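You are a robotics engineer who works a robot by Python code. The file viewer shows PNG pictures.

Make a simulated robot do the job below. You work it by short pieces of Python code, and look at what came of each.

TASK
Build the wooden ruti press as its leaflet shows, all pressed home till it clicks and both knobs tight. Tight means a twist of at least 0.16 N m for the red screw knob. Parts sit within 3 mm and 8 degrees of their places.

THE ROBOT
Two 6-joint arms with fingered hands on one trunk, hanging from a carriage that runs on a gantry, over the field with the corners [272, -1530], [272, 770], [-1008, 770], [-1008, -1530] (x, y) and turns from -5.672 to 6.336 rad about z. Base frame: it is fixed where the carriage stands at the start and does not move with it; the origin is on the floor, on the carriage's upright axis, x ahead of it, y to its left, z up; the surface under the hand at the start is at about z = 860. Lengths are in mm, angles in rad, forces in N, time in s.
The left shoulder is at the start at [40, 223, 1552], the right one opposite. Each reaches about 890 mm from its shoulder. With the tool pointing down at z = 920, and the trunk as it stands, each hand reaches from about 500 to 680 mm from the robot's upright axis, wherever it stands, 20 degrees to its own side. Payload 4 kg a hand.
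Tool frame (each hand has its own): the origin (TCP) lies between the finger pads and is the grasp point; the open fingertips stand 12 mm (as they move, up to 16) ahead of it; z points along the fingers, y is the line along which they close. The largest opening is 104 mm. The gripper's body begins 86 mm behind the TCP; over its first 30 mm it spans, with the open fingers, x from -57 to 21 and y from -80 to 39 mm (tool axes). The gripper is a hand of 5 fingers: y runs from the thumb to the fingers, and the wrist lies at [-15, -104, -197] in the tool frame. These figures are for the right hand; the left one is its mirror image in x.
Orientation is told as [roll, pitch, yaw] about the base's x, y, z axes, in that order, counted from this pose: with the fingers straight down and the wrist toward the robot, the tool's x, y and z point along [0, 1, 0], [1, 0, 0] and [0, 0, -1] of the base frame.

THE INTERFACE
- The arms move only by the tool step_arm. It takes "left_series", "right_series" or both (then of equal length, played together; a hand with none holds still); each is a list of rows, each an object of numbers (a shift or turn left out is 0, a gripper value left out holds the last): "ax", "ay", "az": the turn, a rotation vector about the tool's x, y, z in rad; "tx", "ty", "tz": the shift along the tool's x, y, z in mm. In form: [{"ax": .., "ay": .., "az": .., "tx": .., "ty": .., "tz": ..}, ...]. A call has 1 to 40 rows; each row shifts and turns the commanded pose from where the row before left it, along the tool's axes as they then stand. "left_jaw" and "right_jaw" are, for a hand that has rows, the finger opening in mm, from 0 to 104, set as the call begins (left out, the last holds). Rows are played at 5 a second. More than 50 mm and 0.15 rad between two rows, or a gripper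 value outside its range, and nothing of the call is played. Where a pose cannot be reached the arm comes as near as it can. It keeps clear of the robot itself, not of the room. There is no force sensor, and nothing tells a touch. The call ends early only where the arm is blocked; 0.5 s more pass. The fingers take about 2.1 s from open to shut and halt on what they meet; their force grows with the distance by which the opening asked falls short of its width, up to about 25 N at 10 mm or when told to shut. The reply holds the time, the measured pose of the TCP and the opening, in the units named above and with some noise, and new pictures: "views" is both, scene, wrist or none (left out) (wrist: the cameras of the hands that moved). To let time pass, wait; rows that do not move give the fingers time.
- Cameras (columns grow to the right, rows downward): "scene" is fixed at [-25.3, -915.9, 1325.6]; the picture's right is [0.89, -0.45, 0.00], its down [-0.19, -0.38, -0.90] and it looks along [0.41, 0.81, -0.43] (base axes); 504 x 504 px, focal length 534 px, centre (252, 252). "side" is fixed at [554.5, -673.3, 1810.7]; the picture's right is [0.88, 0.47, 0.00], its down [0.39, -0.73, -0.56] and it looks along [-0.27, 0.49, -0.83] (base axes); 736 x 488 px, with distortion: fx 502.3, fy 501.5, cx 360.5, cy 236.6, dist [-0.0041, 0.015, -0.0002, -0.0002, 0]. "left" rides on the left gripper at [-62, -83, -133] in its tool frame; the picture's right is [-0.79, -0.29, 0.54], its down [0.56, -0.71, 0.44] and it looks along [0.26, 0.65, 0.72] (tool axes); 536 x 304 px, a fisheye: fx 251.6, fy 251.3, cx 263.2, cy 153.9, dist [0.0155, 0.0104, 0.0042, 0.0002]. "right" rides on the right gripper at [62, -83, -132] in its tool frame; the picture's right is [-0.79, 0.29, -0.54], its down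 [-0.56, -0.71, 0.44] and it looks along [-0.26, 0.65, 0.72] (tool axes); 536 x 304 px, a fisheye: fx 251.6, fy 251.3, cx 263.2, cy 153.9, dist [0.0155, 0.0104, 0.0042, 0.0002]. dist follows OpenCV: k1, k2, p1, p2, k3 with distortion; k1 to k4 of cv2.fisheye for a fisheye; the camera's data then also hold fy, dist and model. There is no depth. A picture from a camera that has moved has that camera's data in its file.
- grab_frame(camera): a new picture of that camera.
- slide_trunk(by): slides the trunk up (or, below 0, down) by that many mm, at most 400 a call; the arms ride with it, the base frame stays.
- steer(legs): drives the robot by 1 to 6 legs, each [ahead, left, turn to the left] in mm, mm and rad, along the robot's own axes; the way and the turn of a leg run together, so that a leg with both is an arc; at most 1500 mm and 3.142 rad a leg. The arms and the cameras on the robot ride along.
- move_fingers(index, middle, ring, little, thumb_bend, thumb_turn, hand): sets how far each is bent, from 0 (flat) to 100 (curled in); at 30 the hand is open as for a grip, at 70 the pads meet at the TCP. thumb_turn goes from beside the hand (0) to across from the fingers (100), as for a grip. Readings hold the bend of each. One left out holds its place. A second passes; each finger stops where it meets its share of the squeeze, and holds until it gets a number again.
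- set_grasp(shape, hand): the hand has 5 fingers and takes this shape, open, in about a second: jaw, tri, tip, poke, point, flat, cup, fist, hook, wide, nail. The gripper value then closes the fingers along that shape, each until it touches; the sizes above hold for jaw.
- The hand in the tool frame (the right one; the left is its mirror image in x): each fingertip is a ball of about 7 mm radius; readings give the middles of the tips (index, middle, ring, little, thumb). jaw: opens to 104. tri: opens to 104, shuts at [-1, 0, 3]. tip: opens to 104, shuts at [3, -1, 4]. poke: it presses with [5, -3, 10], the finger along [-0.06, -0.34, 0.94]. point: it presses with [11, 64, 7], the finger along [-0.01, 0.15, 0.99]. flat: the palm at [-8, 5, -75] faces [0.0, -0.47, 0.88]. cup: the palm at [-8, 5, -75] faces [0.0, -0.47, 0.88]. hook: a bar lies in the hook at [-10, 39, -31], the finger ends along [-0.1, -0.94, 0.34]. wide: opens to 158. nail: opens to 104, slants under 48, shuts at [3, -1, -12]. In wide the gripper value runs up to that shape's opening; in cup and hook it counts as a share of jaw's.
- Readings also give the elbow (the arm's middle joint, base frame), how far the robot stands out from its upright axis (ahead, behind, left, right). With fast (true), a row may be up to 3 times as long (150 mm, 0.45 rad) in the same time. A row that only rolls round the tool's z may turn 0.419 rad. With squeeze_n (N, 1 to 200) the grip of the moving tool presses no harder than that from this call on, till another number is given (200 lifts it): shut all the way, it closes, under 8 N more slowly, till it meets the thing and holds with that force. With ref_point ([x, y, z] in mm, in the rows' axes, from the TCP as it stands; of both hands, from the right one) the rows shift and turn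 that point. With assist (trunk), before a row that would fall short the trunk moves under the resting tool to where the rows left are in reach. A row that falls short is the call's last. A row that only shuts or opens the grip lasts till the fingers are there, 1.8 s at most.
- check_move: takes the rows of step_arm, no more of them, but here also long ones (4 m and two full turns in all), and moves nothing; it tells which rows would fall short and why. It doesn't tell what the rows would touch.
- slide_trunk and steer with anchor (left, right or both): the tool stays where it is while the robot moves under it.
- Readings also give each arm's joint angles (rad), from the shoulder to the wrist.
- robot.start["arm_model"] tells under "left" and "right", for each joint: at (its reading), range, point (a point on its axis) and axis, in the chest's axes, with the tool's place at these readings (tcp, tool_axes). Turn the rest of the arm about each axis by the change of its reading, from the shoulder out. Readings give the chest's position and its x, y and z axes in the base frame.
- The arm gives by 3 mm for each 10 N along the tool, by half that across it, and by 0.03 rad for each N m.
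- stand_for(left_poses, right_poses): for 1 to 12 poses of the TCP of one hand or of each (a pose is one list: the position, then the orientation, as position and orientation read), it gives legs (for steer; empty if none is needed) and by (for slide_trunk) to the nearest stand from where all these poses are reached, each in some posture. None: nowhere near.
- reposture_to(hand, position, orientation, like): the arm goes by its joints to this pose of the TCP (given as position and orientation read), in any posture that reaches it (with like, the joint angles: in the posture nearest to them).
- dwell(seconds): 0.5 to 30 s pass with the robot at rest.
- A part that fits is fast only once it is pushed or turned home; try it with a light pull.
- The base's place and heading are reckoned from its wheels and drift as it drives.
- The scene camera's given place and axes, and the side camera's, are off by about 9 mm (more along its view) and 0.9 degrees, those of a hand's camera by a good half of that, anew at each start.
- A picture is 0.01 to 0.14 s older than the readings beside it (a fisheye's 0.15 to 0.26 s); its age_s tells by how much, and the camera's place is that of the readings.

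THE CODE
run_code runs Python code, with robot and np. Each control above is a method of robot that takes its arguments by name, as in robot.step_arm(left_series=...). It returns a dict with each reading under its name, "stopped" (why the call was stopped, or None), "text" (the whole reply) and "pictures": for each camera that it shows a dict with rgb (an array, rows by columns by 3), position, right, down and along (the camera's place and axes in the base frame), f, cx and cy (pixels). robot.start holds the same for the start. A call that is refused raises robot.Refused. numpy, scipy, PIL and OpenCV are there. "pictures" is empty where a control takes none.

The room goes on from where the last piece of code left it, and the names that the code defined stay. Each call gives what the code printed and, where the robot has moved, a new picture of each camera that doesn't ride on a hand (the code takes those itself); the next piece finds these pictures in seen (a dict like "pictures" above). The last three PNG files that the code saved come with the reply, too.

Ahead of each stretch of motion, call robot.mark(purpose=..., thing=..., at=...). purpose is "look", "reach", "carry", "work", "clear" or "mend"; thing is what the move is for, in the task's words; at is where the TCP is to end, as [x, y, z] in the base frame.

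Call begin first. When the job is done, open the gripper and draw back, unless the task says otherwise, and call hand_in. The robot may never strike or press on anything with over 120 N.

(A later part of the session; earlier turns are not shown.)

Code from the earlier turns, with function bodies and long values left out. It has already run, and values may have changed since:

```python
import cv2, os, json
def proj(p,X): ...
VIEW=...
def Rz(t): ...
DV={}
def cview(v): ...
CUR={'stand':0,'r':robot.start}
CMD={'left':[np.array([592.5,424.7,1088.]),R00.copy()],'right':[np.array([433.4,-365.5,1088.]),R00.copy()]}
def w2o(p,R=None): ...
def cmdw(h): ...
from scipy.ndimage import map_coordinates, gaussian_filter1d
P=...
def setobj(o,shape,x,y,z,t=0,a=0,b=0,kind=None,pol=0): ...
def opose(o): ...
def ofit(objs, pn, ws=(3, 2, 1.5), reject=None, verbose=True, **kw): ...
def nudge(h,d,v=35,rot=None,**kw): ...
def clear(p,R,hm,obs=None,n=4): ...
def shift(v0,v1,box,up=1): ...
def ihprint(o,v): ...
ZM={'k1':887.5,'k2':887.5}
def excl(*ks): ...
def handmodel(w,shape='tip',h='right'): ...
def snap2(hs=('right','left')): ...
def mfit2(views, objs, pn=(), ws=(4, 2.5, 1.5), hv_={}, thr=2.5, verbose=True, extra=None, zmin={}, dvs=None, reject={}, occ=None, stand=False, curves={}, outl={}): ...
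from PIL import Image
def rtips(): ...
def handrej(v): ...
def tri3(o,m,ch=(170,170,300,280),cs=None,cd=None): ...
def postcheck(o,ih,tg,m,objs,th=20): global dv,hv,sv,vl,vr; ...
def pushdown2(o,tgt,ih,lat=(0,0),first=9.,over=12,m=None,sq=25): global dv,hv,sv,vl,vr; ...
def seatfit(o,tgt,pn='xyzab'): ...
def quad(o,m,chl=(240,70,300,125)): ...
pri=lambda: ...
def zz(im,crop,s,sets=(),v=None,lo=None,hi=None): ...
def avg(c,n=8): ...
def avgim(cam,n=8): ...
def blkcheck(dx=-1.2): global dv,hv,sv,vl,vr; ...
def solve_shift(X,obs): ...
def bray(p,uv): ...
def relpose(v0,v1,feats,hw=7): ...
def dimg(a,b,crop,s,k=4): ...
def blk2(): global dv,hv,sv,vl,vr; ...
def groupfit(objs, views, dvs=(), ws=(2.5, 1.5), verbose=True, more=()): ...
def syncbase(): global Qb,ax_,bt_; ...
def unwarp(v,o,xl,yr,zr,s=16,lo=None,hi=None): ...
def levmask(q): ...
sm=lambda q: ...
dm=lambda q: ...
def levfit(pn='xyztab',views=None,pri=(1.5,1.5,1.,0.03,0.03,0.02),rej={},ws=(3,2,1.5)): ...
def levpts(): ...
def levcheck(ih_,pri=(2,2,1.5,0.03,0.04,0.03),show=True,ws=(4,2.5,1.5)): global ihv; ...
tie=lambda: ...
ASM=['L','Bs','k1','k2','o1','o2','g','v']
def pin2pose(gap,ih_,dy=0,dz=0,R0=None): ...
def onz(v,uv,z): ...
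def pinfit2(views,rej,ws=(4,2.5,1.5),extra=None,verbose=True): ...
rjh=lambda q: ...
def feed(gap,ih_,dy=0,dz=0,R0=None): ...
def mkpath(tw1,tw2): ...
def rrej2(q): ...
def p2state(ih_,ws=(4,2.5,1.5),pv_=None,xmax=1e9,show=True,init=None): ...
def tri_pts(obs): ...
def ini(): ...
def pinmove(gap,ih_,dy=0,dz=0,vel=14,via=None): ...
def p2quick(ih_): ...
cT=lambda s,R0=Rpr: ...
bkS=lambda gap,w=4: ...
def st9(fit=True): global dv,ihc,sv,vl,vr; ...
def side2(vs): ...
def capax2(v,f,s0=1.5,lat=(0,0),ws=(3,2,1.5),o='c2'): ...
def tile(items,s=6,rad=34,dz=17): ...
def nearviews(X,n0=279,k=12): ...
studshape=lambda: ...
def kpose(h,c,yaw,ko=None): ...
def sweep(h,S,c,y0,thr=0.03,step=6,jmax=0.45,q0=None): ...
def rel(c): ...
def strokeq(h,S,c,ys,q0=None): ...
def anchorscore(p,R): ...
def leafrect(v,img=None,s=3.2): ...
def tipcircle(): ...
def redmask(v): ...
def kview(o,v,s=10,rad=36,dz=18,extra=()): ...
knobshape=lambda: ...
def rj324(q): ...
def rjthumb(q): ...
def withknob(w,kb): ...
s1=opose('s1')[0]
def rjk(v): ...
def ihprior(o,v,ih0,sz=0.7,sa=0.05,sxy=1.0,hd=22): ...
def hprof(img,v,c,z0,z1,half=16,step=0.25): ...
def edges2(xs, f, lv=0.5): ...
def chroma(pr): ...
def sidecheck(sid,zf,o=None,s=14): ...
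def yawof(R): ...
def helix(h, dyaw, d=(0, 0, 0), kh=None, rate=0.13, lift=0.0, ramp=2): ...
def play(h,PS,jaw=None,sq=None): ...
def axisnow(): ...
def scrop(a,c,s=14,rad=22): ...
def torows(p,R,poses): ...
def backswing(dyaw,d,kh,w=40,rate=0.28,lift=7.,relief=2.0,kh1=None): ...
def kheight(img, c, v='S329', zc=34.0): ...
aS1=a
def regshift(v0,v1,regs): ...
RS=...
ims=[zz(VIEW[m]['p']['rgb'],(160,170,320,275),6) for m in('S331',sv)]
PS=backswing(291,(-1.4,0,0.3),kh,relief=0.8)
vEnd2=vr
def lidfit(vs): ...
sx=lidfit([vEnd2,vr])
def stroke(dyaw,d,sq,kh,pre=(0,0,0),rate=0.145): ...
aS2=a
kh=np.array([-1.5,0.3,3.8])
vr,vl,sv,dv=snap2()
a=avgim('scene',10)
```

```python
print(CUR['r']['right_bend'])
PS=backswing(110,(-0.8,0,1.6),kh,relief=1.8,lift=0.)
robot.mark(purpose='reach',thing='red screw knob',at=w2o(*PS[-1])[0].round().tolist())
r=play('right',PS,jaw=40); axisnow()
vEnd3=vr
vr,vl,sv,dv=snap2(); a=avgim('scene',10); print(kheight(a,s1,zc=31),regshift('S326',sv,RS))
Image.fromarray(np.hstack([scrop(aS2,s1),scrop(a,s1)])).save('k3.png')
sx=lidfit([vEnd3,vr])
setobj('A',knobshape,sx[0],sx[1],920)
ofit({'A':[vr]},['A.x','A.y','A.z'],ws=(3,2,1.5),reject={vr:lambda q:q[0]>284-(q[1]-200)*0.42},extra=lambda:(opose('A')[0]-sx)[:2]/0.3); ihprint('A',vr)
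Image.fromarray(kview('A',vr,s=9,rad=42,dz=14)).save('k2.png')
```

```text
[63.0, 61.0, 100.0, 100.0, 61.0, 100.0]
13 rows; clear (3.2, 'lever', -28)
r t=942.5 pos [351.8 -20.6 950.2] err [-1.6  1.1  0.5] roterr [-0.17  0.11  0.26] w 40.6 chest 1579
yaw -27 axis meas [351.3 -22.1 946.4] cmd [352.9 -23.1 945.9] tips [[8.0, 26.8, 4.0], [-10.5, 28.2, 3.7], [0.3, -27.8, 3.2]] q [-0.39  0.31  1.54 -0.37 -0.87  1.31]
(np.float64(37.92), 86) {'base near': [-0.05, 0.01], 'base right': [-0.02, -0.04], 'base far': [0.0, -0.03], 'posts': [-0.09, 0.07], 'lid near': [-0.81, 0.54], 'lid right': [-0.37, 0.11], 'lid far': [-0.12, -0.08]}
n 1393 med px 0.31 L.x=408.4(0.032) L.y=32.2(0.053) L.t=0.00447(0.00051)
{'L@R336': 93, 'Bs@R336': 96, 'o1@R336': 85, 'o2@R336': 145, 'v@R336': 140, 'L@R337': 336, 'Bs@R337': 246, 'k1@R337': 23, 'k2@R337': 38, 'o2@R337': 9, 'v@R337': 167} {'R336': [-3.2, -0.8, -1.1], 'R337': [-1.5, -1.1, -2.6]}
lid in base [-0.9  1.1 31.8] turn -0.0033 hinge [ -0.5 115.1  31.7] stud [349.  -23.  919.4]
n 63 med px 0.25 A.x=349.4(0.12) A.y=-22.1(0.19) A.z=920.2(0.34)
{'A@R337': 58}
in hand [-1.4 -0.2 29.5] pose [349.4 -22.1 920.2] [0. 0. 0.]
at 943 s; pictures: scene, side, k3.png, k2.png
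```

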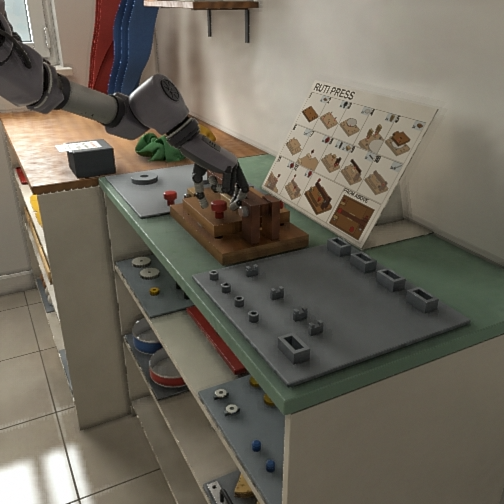

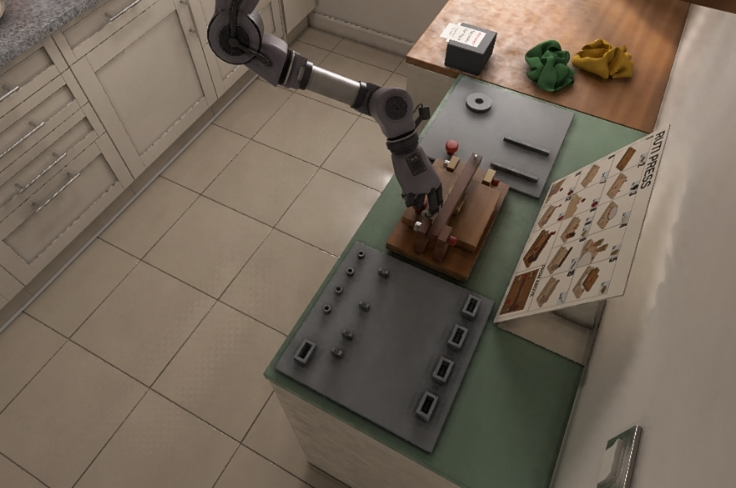

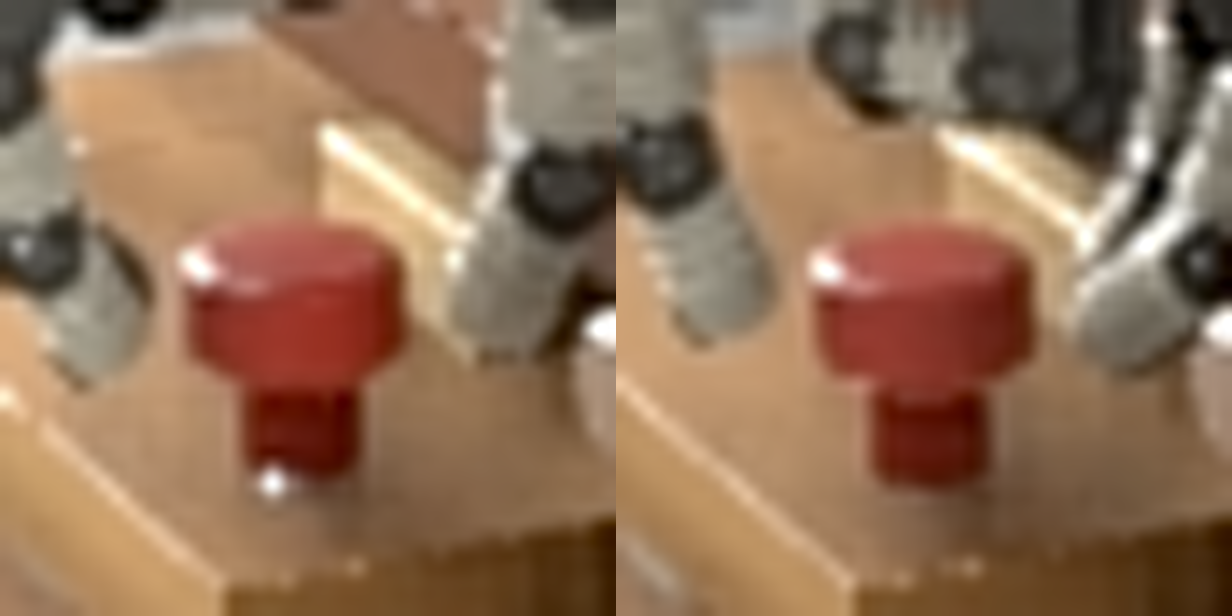

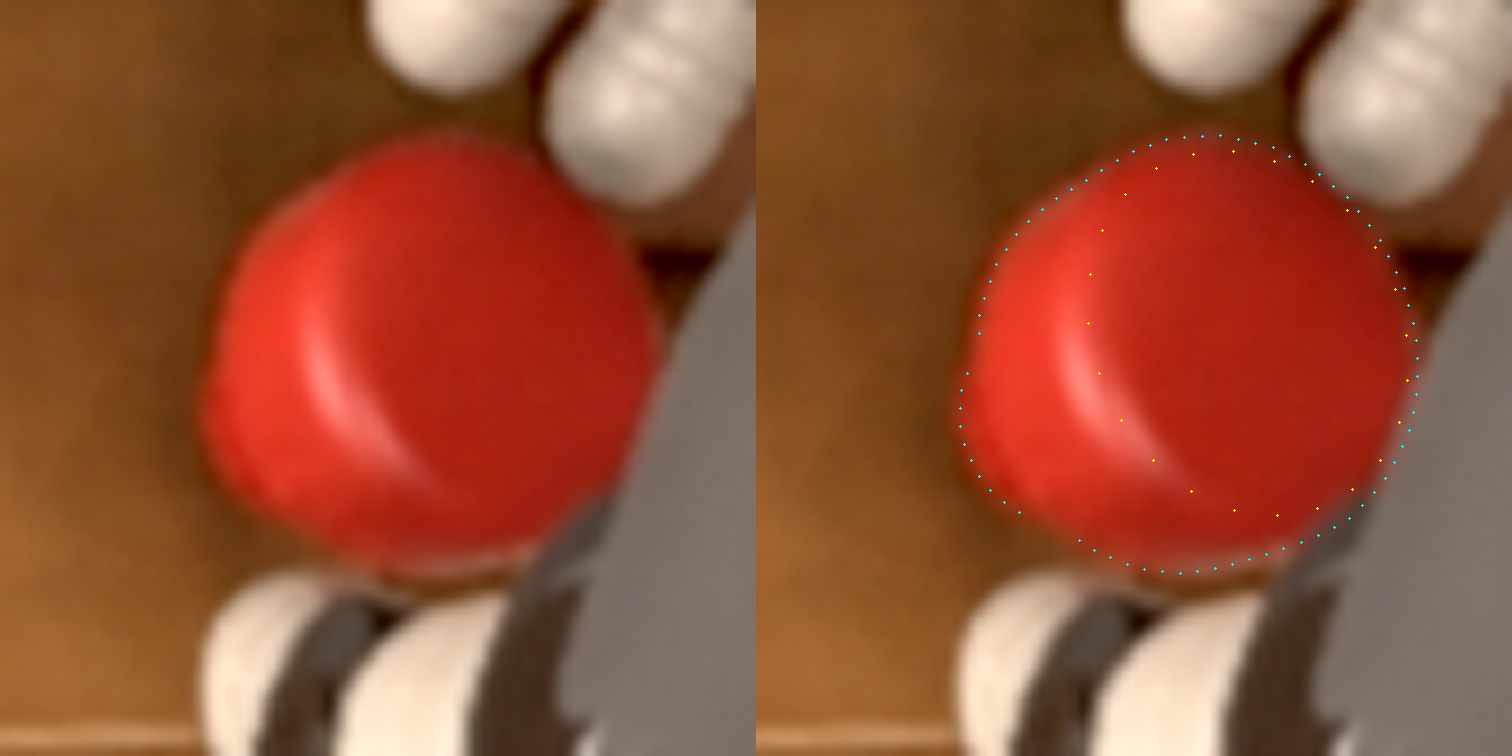

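```python
aS3=a
p0,R0=cmdw('right'); c=p0+R0@kh; PS=[]
def swingon(dyaw,d,kh,kh1=None,lift=5.,rate=0.28):
    # as backswing, for fingers that are open already
    p0,R0=cmdw('right'); c=p0+R0@kh; c1_=c+np.asarray(d,float); a_=np.radians(dyaw); kh1=kh if kh1 is None else kh1
    top=np.r_[c1_[:2],c1_[2]+kh[2]+lift]; PS=[(p0+0.5*(top-p0),Rz(0.05)@R0),(top,Rz(0.19)@R0)]
    n=int(np.ceil((a_-0.38)/rate))+1; w_=np.ones(n); w_[[0,-1]]=0.75; f=np.cumsum(w_)/w_.sum(); PS+=[(top,Rz(0.19+(a_-0.38)*x)@R0) for x in f]
    R1=Rz(a_)@R0; p1=c1_-R1@kh1; PS+=[(top+0.55*(p1-top),Rz(a_-0.05)@R0),(p1,R1)]
    hm_=handmodel(40,'tri','right'); print(len(PS),'rows; clear',min((min(clear(p,R,hm_,excl('knobA','knobB','stud2','stud3')).items(),key=lambda t:t[1])[::-1]+(round(yawof(R)),) for p,R in PS))); return PS
PS=swingon(181,(-0.3,0,-0.9),kh)
robot.mark(purpose='reach',thing='red screw knob',at=w2o(*PS[-1])[0].round().tolist())
r=play('right',PS); axisnow()
vr,vl,sv,dv=snap2(); a=avgim('scene',10); print(kheight(a,s1,zc=31)); aS3b=a; vOpen=vr
sx=lidfit([vr]); setobj('A',knobshape,sx[0],sx[1],920)
ofit({'A':[vr]},['A.x','A.y','A.z'],ws=(3,2,1.5),reject={vr:lambda q:q[0]>284-(q[1]-200)*0.42},extra=lambda:(opose('A')[0]-sx)[:2]/0.3); ihprint('A',vr)
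Image.fromarray(np.hstack([scrop(aS1,s1),scrop(aS2,s1),scrop(a,s1)])).save('k3.png')
```

```text
15 rows; clear (3.9, 'lever', -25)
r t=945.8 pos [350.7 -22.7 950.3] err [-1.5  1.9  1.5] roterr [0.17 0.02 0.26] w 40.8 chest 1579
yaw 154 axis meas [351.1 -21.2 946.5] cmd [352.6 -23.1 945. ] tips [[8.0, 26.8, 4.0], [-10.5, 28.2, 3.7], [0.3, -27.8, 3.2]] q [ 0.18  0.52  1.    0.92 -1.78 -2.52]
(np.float64(37.95), 85)
n 420 med px 0.34 L.x=406.7(0.6) L.y=33.5(0.29) L.t=0.0288(0.0041)
{'L@R338': 73, 'Bs@R338': 135, 'o1@R338': 42, 'v@R338': 161} {'R338': [-1.7, -1.5, -0.4]}
lid in base [-2.5  2.5 31.8] turn 0.0210 hinge [ -4.9 116.4  31.7] stud [348.7 -23.1 919.4]
n 63 med px 0.16 A.x=348.8(0.11) A.y=-23.0(0.18) A.z=919.4(0.31)
{'A@R338': 58}
in hand [-1.  -0.5 30.4] pose [348.8 -23.  919.4] [0. 0. 0.]
at 946 s; pictures: scene, side, k3.png
```

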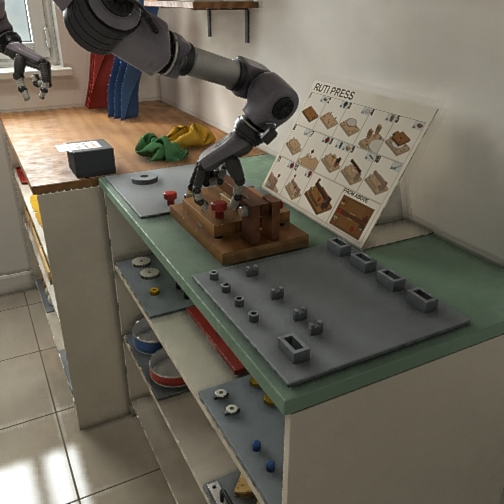

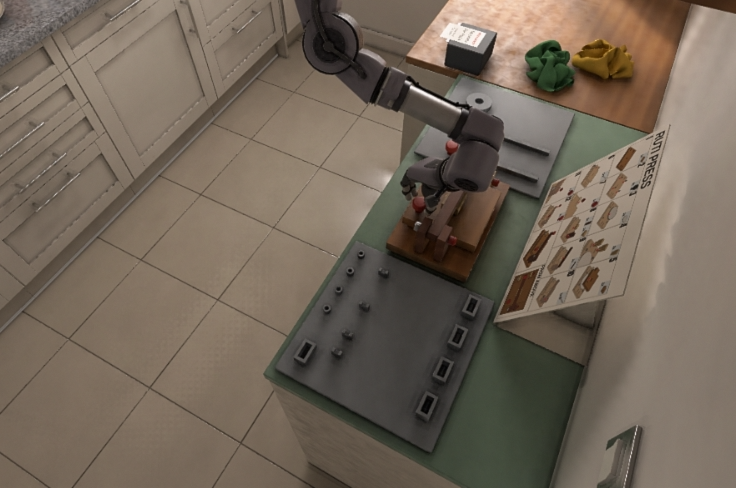

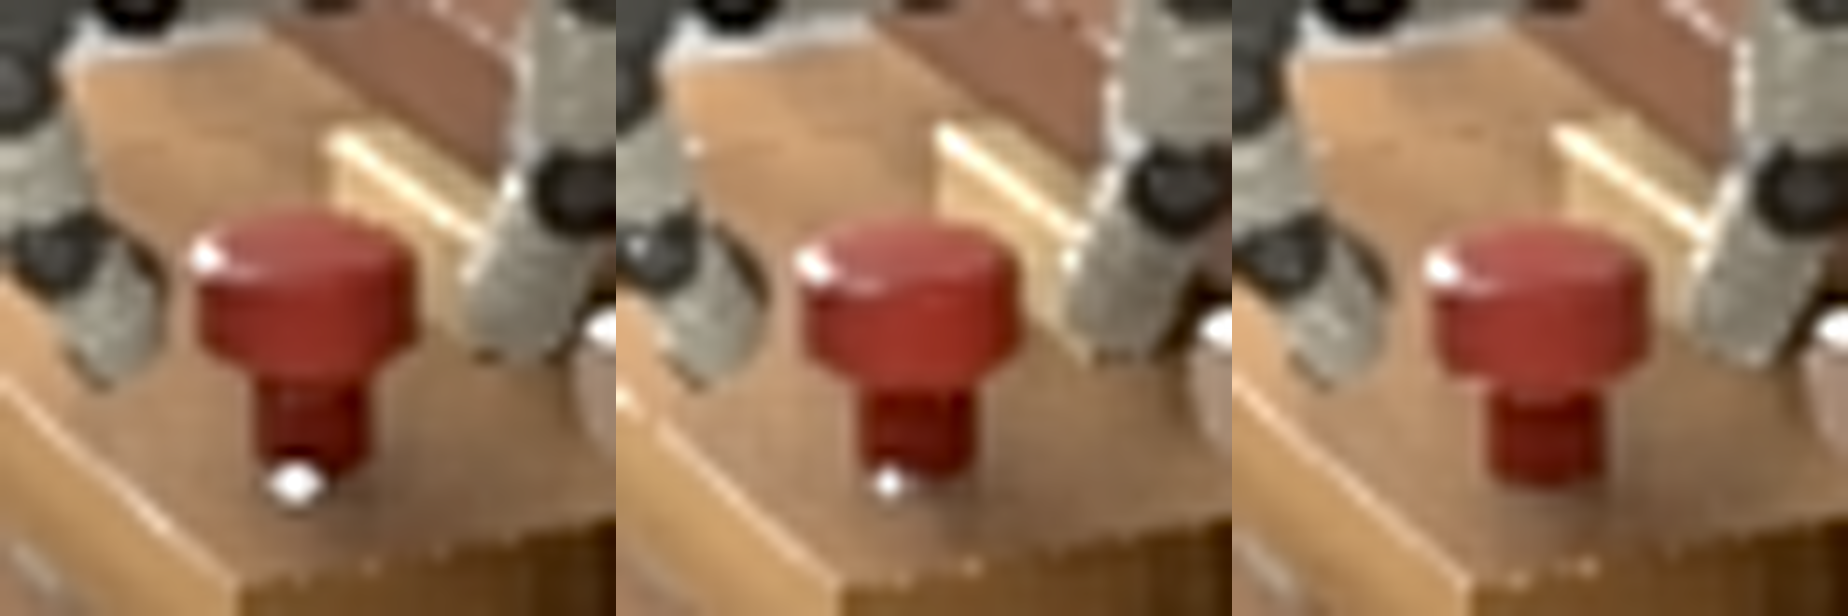

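```python
P['L.x'],P['L.y'],P['L.t']=409.0,32.2,0.0045
r=nudge('right',[0,-0.3,-2.6],v=15)
kh=np.array([-1.4,0.1,3.8])
r=stroke(-150,(0.5,0.3,0.2),18,kh)
vr,vl,sv,dv=snap2(); a=avgim('scene',10); print(kheight(a,s1,zc=31),regshift('S326',sv,RS)); print(r['right_bend'])
Image.fromarray(np.hstack([scrop(aS3b,s1),scrop(a,s1)])).save('k3.png')
Image.fromarray(np.hstack([zz(VIEW[v]['p']['rgb'],(215,160,305,270),7) for v in('R336',vr)])).save('k2.png')
```

```text
r t=946.5 pos [351.6 -22.3 948.1] err [-0.6  2.6  1.9] roterr [-0.11  0.09  0.03] w 40.8 chest 1579
r t=952.1 pos [351.4 -20.6 947.2] err [-1.7  1.3  0.8] roterr [0.06 0.37 0.37] w 22.9 chest 1579
yaw 4 axis meas [351.5 -22.  943.4] cmd [353.2 -23.3 942.6] tips [[6.9, 17.6, 3.5], [-9.3, 17.9, 2.6], [-0.9, -20.4, 3.0]] q [-0.48  0.44  1.57 -0.03 -0.54  0.73]
(np.float64(37.76), 70) {'base near': [0.06, -0.02], 'base right': [-0.01, -0.07], 'base far': [0.02, -0.0], 'posts': [0.01, 0.08], 'lid near': [-0.66, 0.17], 'lid right': [-0.32, 0.04], 'lid far': [-0.17, -0.13]}
[62.0, 62.0, 100.0, 100.0, 61.0, 100.0]
at 952 s; pictures: scene, side, k3.png, k2.png
```

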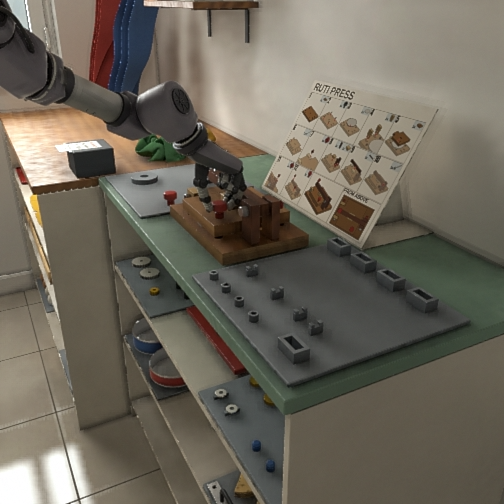

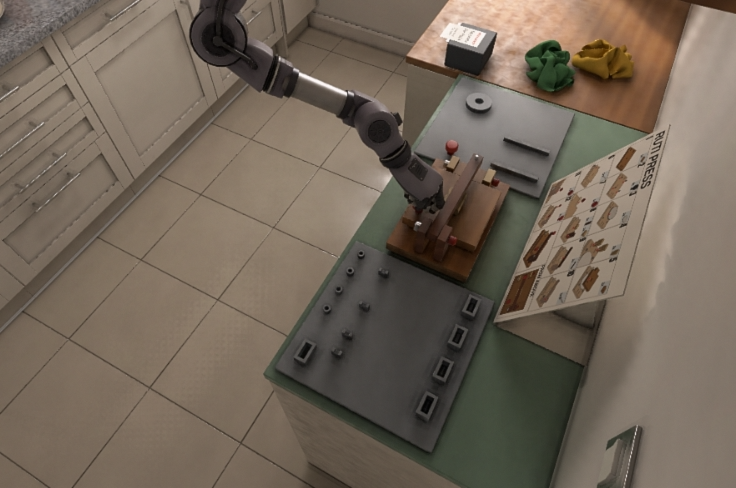

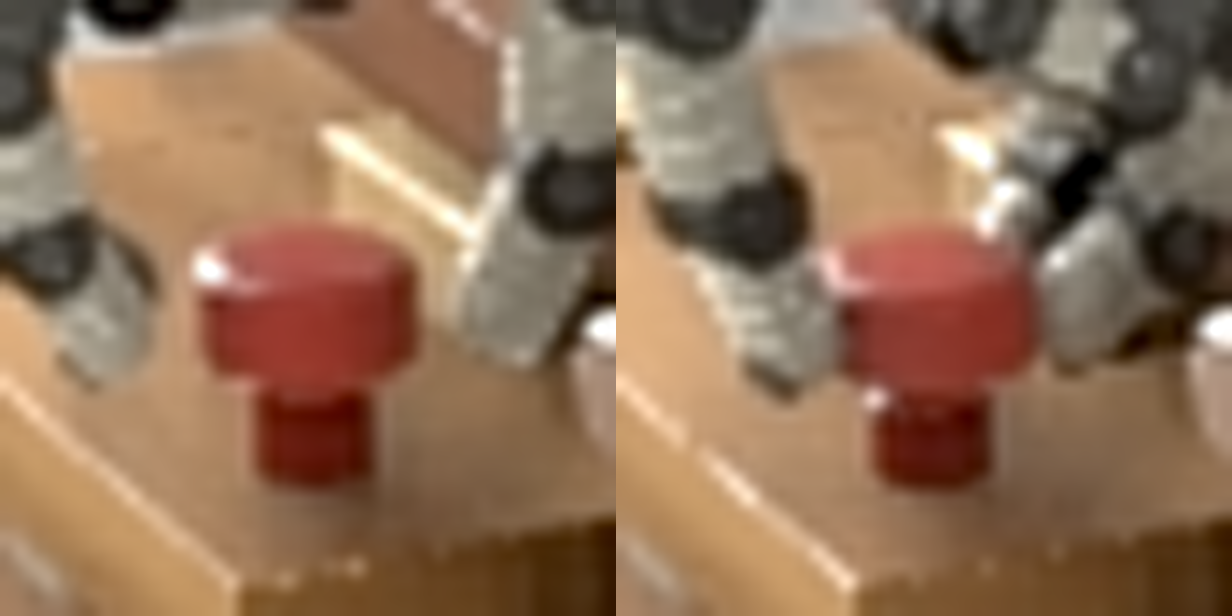

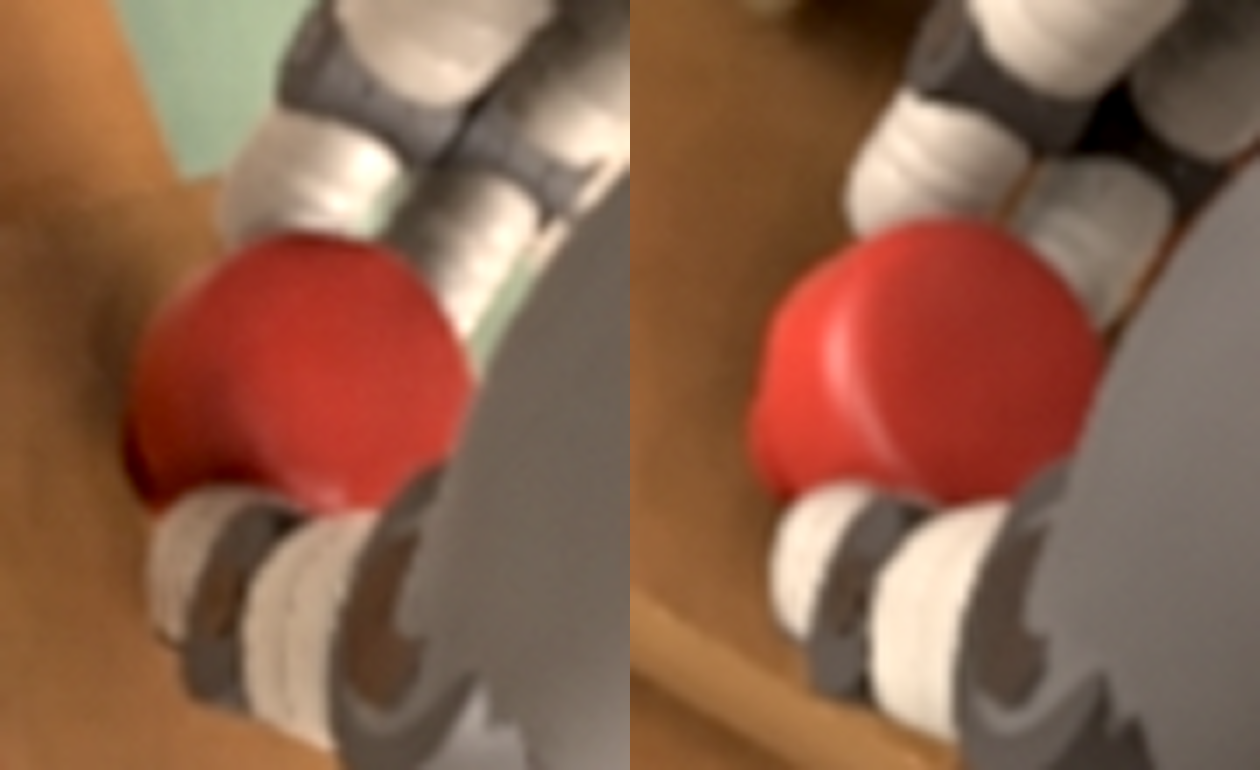

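```python
aS4a=a
r=play('right',helix('right',-141,(0.2,0.0,0.5),kh,rate=0.145)); axisnow(); print(r['right_bend'],r['right_joint angles'])
vr,vl,sv,dv=snap2(); a=avgim('scene',10); print(kheight(a,s1,zc=31),regshift('S326',sv,RS))
Image.fromarray(np.hstack([scrop(VIEW['S336']['p']['rgb'],s1),scrop(a,s1)])).save('k3.png')
Image.fromarray(np.hstack([zz(VIEW[v]['p']['rgb'],(215,160,305,270),7) for v in('R336',vr)])).save('k2.png')
```

```text
r t=956.1 pos [350.8 -23.8 948.1] err [-3.7  0.5  1.2] roterr [-0.44  0.19  0.25] w 22.5 chest 1579
yaw -137 axis meas [349.8 -22.8 944.3] cmd [353.4 -23.3 943.1] tips [[6.9, 17.6, 3.5], [-10.8, 19.0, 3.9], [0.9, -19.2, 3.4]] q [ 0.15  0.28  1.07  0.03 -1.84  2.73]
[62.0, 61.0, 100.0, 100.0, 60.0, 100.0] [0.15, 0.276, 0.0, 1.073, 0.033, -1.841, 2.731]
(np.float64(44.51), 8) {'base near': [-0.03, 0.0], 'base right': [-0.01, -0.06], 'base far': [0.02, -0.03], 'posts': [-0.03, 0.11], 'lid near': [-1.23, 0.41], 'lid right': [-0.47, 0.23], 'lid far': [-0.2, -0.07]}
at 956 s; pictures: scene, side, k3.png, k2.png
```

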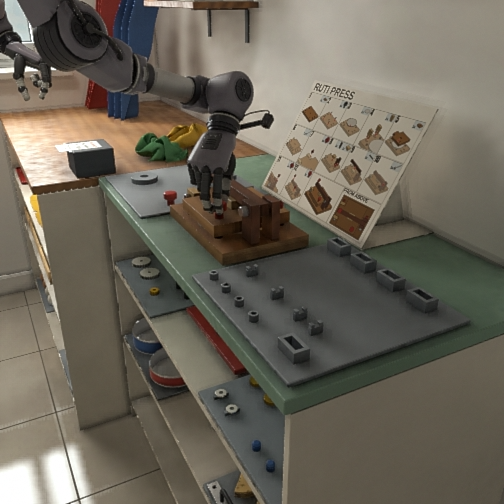

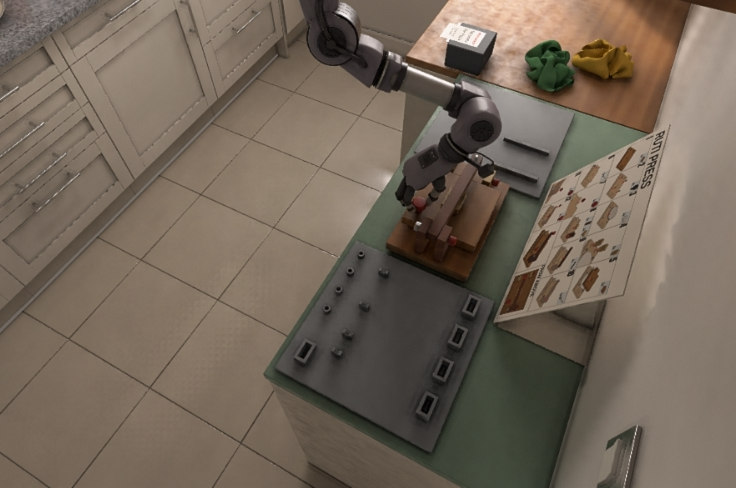

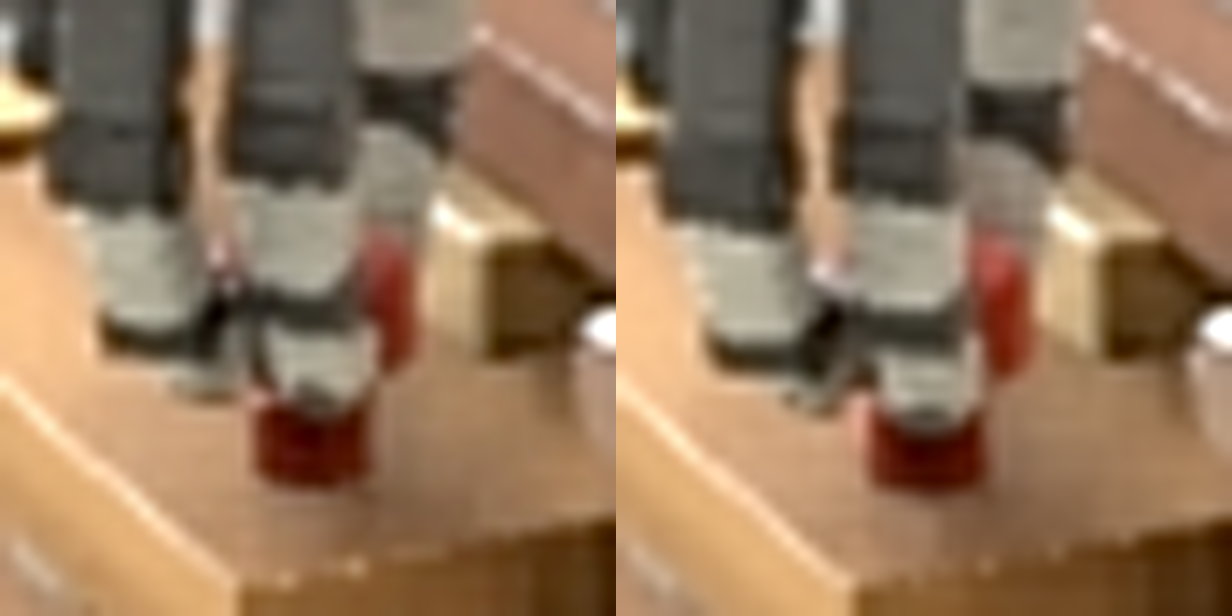

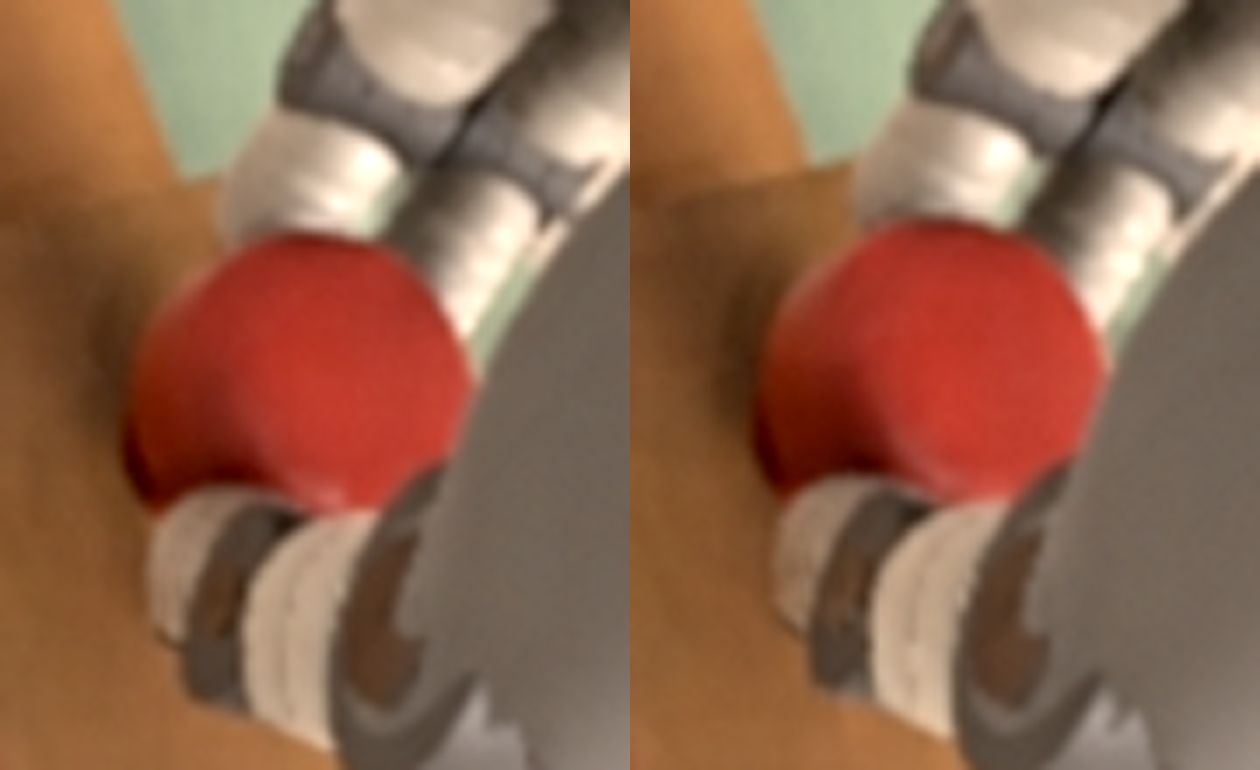

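```python
aS4=a
def vprof(img,c,x0=-3,x1=3,z0=-12,z1=20,v='S329'):
    p=cview(v); d=c-p['position']; u=np.array([d[1],-d[0],0]); u/=np.linalg.norm(u)
    zs=np.arange(z0,z1,0.2); xs=np.linspace(x0,x1,9); X=c+xs[:,None,None]*u+zs[None,:,None]*np.array([0,0,1.]); U=proj(p,X).astype(np.float32)
    return zs,cv2.remap(img.astype(np.float32),U[...,0],U[...,1],cv2.INTER_CUBIC).mean(0)
d=s1-cview('S329')['position']; tn=-d[2]/np.hypot(d[0],d[1]); print('tan',tn)
def footedge(img,c,x0,x1):
    zs,pr=vprof(img,c,x0,x1); g_=pr[:,1]; dg=-np.gradient(gaussian_filter1d(g_,2)); dg[(zs<-8)|(zs>6)]=0; i=dg.argmax(); w_=np.clip(dg[i-12:i+13],0,None); return round(float((w_*zs[i-12:i+13]).sum()/w_.sum()),2)
for nm,img,dx in(('S333',aS1,-1.5),('S335',aS2,-3.3),('S338',aS3b,-1.2),('S339',aS4a,-0.9),('S340',aS4,-2)):
    print(nm,'right half',footedge(img,s1,dx+2,dx+5),'centre',footedge(img,s1,dx-2,dx+2))
# the stud's own foot, bare
for v in('S326','S327'):
    for x0,x1 in((-3.5,-1.5),(1.5,3)):
        zs,pr=vprof(VIEW[v]['p']['rgb'],s1,x0,x1,-8,18); print(v,x0,np.round(pr[::5,2]).astype(int))
print(np.round(zs[::5]).astype(int))
# reference: knob B standing on its mat, and A when it stood on the table
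for nm,c,v in(('A on table',np.array([273.1,-69,859.3]),'S322'),('B on mat',opose('Kb')[0],'S322')):
    d_=c-cview(v)['position']; print(nm,footedge(VIEW[v]['p']['rgb'],c,-2,2),'expected',round(8.4*d_[2]/np.hypot(d_[0],d_[1]),2))
```

```text
tan 0.405683439032708
S333 right half 0.28 centre 1.47
S335 right half -0.03 centre 0.84
S338 right half -1.03 centre -1.53
S339 right half -1.73 centre -1.81
S340 right half -2.21 centre -2.63
S326 -3.5 [ 45  46  43  42  44  52  97 149 213 251 276 267 260 266 265 263 241 202 157 111  83  58  53  48  48  48]
S326 1.5 [41 41 40 38 36 35 33 32 32 33 36 38 42 46 48 47 46 47 50 51 51 51 49 47 46 46]
S327 -3.5 [ 41  42  39  38  42  52  97 150 214 251 278 272 266 271 269 269 249 208 159 106  70  36  25  17  20  21]
S327 1.5 [36 36 36 36 35 33 31 30 31 34 38 40 43 46 45 43 37 32 27 23 20 17 16 16 17 18]
[-8 -7 -6 -5 -4 -3 -2 -1  0  1  2  3  4  5  6  7  8  9 10 11 12 13 14 15 16 17]
A on table -4.28 expected -4.23
B on mat 5.13 expected -3.14
at 956 s; pictures: none, as the robot has not moved
```

```python
PS=backswing(291,(-1.0,0,-0.6),kh,relief=1.2,lift=8.)
robot.mark(purpose='reach',thing='red screw knob',at=w2o(*PS[-1])[0].round().tolist())
r=play('right',PS,jaw=40); axisnow()
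vr,vl,sv,dv=snap2(); aS4b=avgim('scene',10); print('foot',footedge(aS4b,s1,-4,0),kheight(aS4b,s1,zc=30))
mfit2([vr],ASM[:6]+['v'],[],ws=(4,2.5,1.5),hv_={'right':vr,'left':vl},zmin=ZM,reject={vr:rjk(vr)},verbose=False)
setobj('A',knobshape,349.3,-23,920.3); ofit({'A':[vr]},['A.x','A.y'],ws=(3,2,1.5),reject={vr:lambda q:q[0]>284-(q[1]-200)*0.42},verbose=False); ih=ihprint('A',vr)
if np.linalg.norm(ih[0][:2]-kh[:2])<2.2 and 25.5<ih[0][2]<29.5:
    kh=np.r_[(ih[0][:2]+kh[:2])/2,3.8]
    r=stroke(-291,(1.4,0.2,-0.6),18,kh); print(r['right_bend'],r['right_joint angles'])
    vr,vl,sv,dv=snap2(); aS5=avgim('scene',10); print('foot',footedge(aS5,s1,-4,0),regshift('S326',sv,RS))
    Image.fromarray(np.hstack([scrop(aS4,s1),scrop(aS5,s1)])).save('k3.png')
    Image.fromarray(np.hstack([zz(VIEW[v]['p']['rgb'],(215,160,305,270),7) for v in('R340',vr)])).save('k2.png')
```

```text
24 rows; clear (4.3, 'lever', 23)
r t=962.4 pos [349.7 -22.7 947.1] err [-2.2  1.9  0.8] roterr [-0.16  0.25  0.43] w 39.9 chest 1579
yaw 154 axis meas [350.2 -21.4 943.3] cmd [352.4 -23.3 942.5] tips [[7.7, 27.3, 4.3], [-9.8, 26.7, 4.0], [-0.1, -28.2, 3.0]] q [ 0.19  0.51  0.98  0.9  -1.77 -2.53]
foot -2.41 (np.float64(36.4), 68)
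in hand [-0.5 -1.5 26.4] pose [349.  -23.6 920.3] [0. 0. 0.]
r t=971.4 pos [351.3 -24.3 948.4] err [-3.2  0.8  2.7] roterr [-0.15  0.3   0.77] w 20.7 chest 1579
yaw -137 axis meas [351.1 -23.1 944.6] cmd [354.4 -23.8 941.9] tips [[7.0, 17.4, 3.4], [-9.9, 18.9, 4.2], [-2.4, -19.8, 1.8]] q [ 0.15  0.28  1.08  0.04 -1.84  2.72]
[63.0, 61.0, 100.0, 100.0, 60.0, 100.0] [0.147, 0.279, 0.0, 1.077, 0.035, -1.84, 2.723]
foot -3.58 {'base near': [-0.06, 0.0], 'base right': [-0.02, -0.04], 'base far': [0.0, 0.0], 'posts': [0.04, 0.05], 'lid near': [-2.01, 0.6], 'lid right': [-0.97, 0.43], 'lid far': [-0.31, -0.11]}
at 971 s; pictures: scene, side, k3.png, k2.png
```

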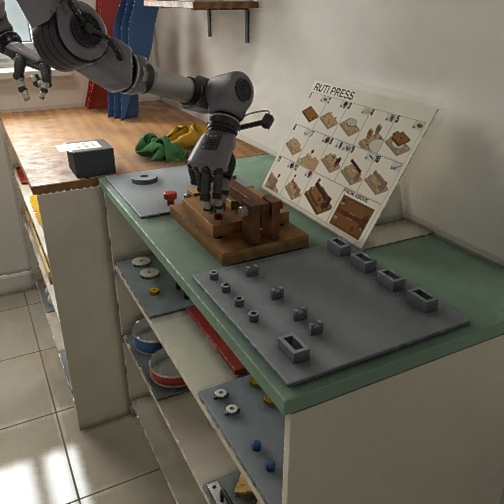

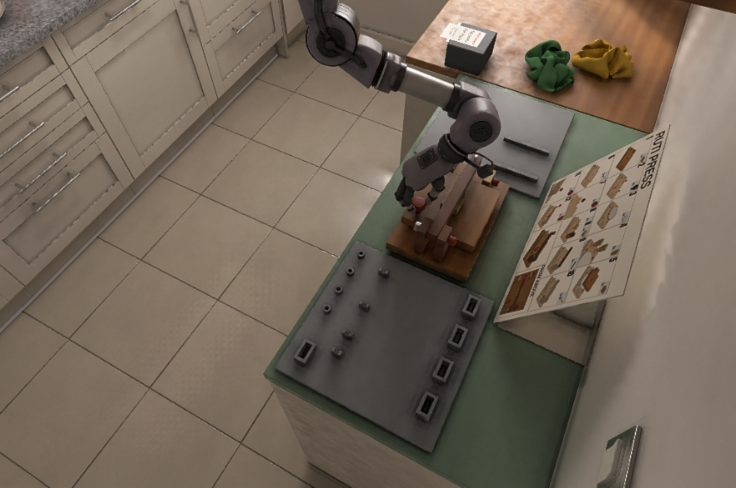

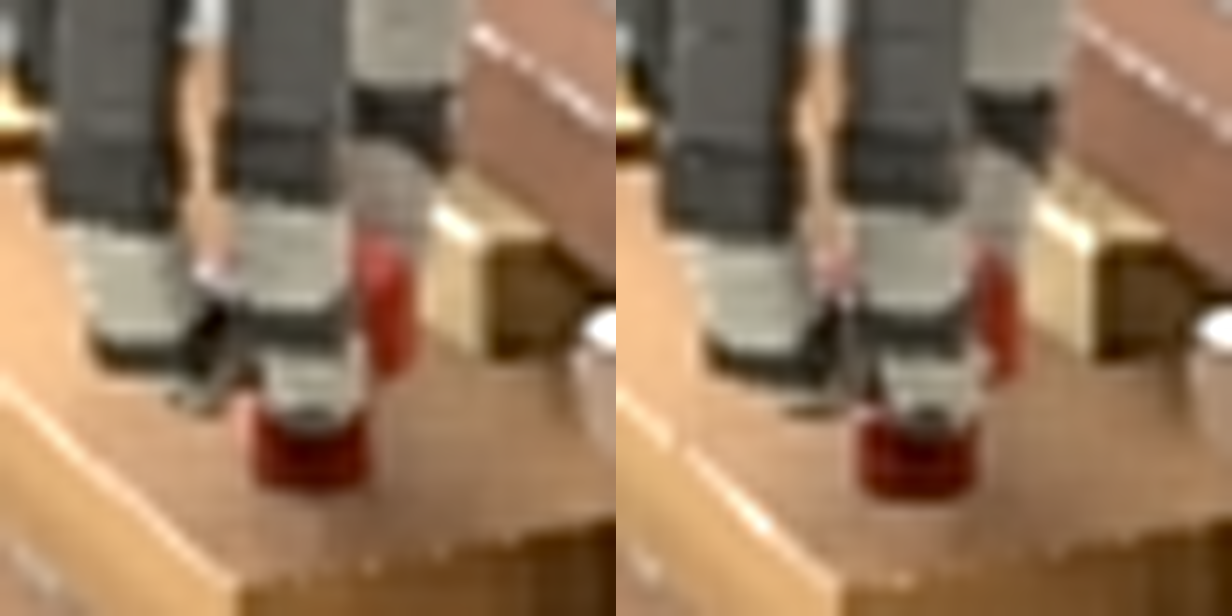

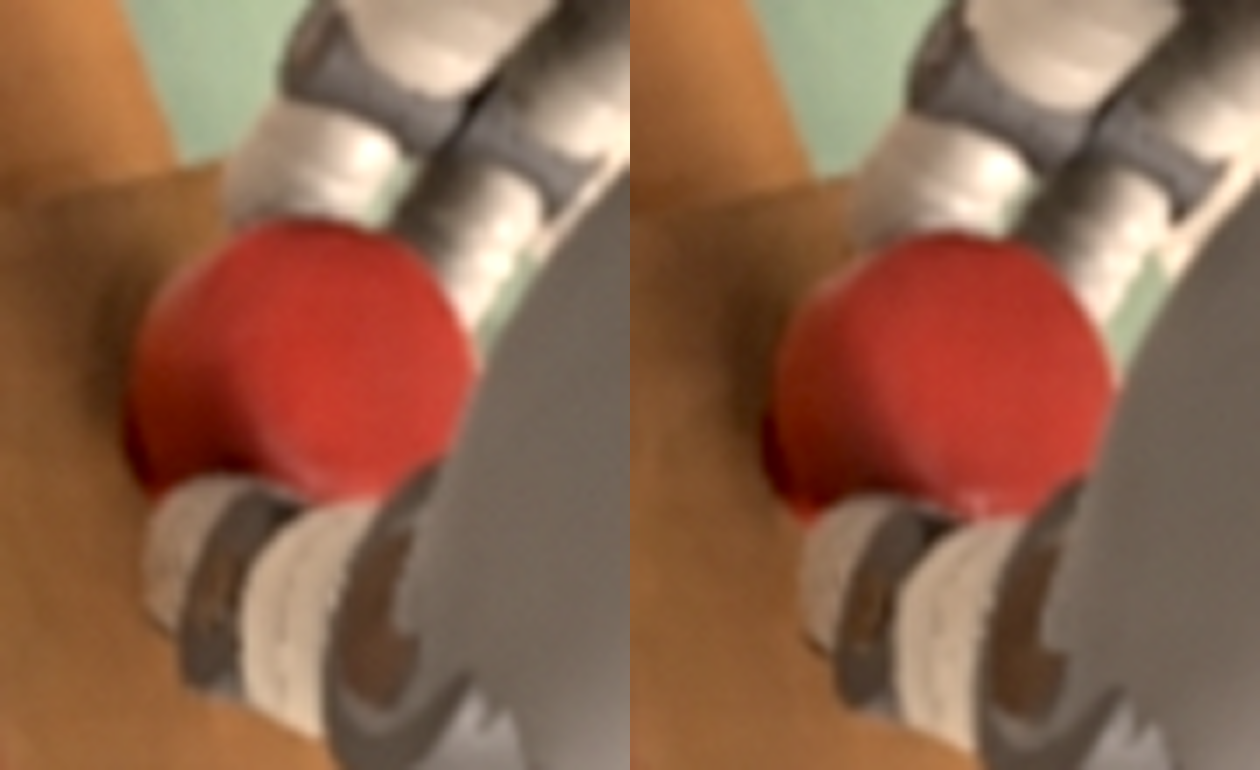

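```python
v5=vr
r=play('right',helix('right',-13,(1.6,0.3,0.8),kh,rate=0.06,ramp=1)); axisnow(); print(r['right_bend'],r['right_joint angles'])
vr,vl,sv,dv=snap2(); aS6=avgim('scene',10); print('foot',footedge(aS6,s1,-4,0),regshift('S326',sv,RS))
Image.fromarray(np.hstack([zz(VIEW[v]['p']['rgb'],(215,160,305,270),6) for v in('R340',v5,vr)])).save('k2.png')
for v in('R331','R334','R336',v5,vr): print(v,'thumb',shift('R340',v,(242,232,268,258))[:2],'index',shift('R340',v,(255,163,280,186))[:2])
```

```text
r t=972.6 pos [351.7 -23.8 948.6] err [-4.1  1.   2.1] roterr [-0.22  0.44  1.05] w 20.6 chest 1579
yaw -150 axis meas [351.8 -22.6 944.8] cmd [356.  -23.5 942.7] tips [[7.0, 17.4, 3.4], [-9.9, 18.9, 4.2], [-2.5, -19.1, 1.4]] q [ 0.2   0.31  1.02  0.18 -1.87  2.91]
[62.0, 61.0, 100.0, 100.0, 60.0, 100.0] [0.195, 0.312, 0.0, 1.018, 0.18, -1.873, 2.906]
foot -3.39 {'base near': [-0.05, 0.03], 'base right': [-0.03, -0.06], 'base far': [0.01, -0.03], 'posts': [-0.0, 0.09], 'lid near': [-1.81, 0.21], 'lid right': [-0.85, 0.35], 'lid far': [-0.37, -0.32]}
R331 thumb [-0.95 -0.11] index [ 0.14 -0.76]
R334 thumb [0.29 0.11] index [-0.1   0.27]
R336 thumb [0.5  0.88] index [-0.27  1.06]
R342 thumb [3.34 2.38] index [-0.54  2.16]
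R343 thumb [2.77 1.23] index [-0.09  1.45]
at 973 s; pictures: scene, side, k2.png
```

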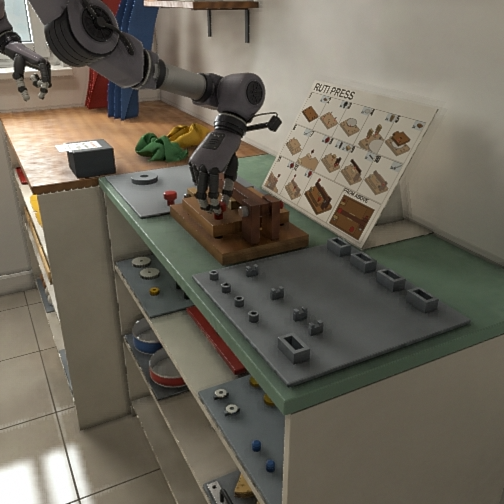

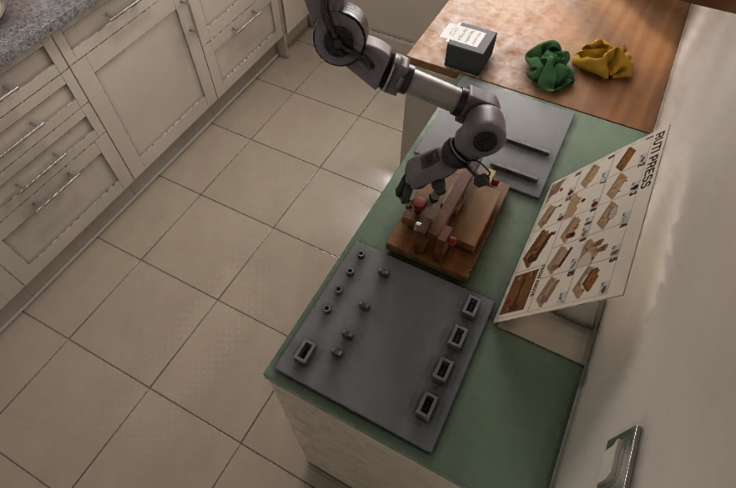

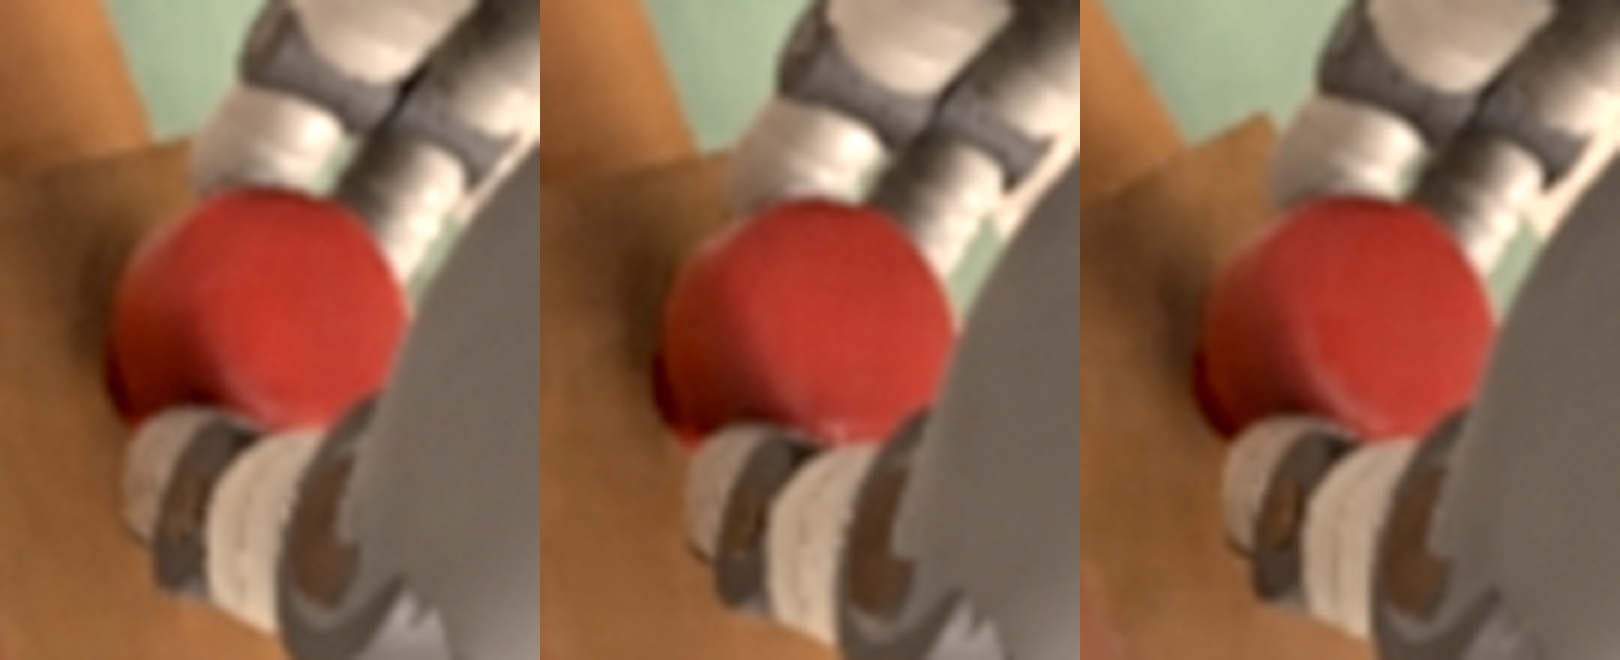

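```python
robot.mark(purpose='clear',thing='red screw knob',at=w2o(cmdw('right')[0]+[0,0,60],np.eye(3))[0].round().tolist())
r=play('right',helix('right',3.5,(0.3,0,1.8),kh,rate=0.06,ramp=1)); axisnow()
vr,vl,sv,dv=snap2(); a=avgim('scene',10); print('foot',footedge(a,s1,-4,0),regshift('S326',sv,RS))
print('thumb',shift('R340',vr,(242,232,268,258))[:2],'index',shift('R340',vr,(255,163,280,186))[:2])
```

```text
r t=973.5 pos [352.5 -22.5 948.4] err [-3.7  2.3  0.1] roterr [0.04 0.41 0.7 ] w 20.6 chest 1579
yaw -147 axis meas [352.5 -21.3 944.6] cmd [356.3 -23.5 944.5] tips [[7.0, 17.4, 3.4], [-9.9, 18.9, 4.2], [-0.8, -20.3, 4.0]] q [ 0.18  0.3   1.03  0.14 -1.87  2.86]
foot -3.03 {'base near': [-0.03, 0.01], 'base right': [-0.02, -0.05], 'base far': [0.01, -0.03], 'posts': [-0.01, 0.05], 'lid near': [-1.11, 0.22], 'lid right': [-0.57, 0.08], 'lid far': [-0.38, -0.31]}
thumb [1.09 0.67] index [-0.27  1.33]
at 973 s; pictures: scene, side
```

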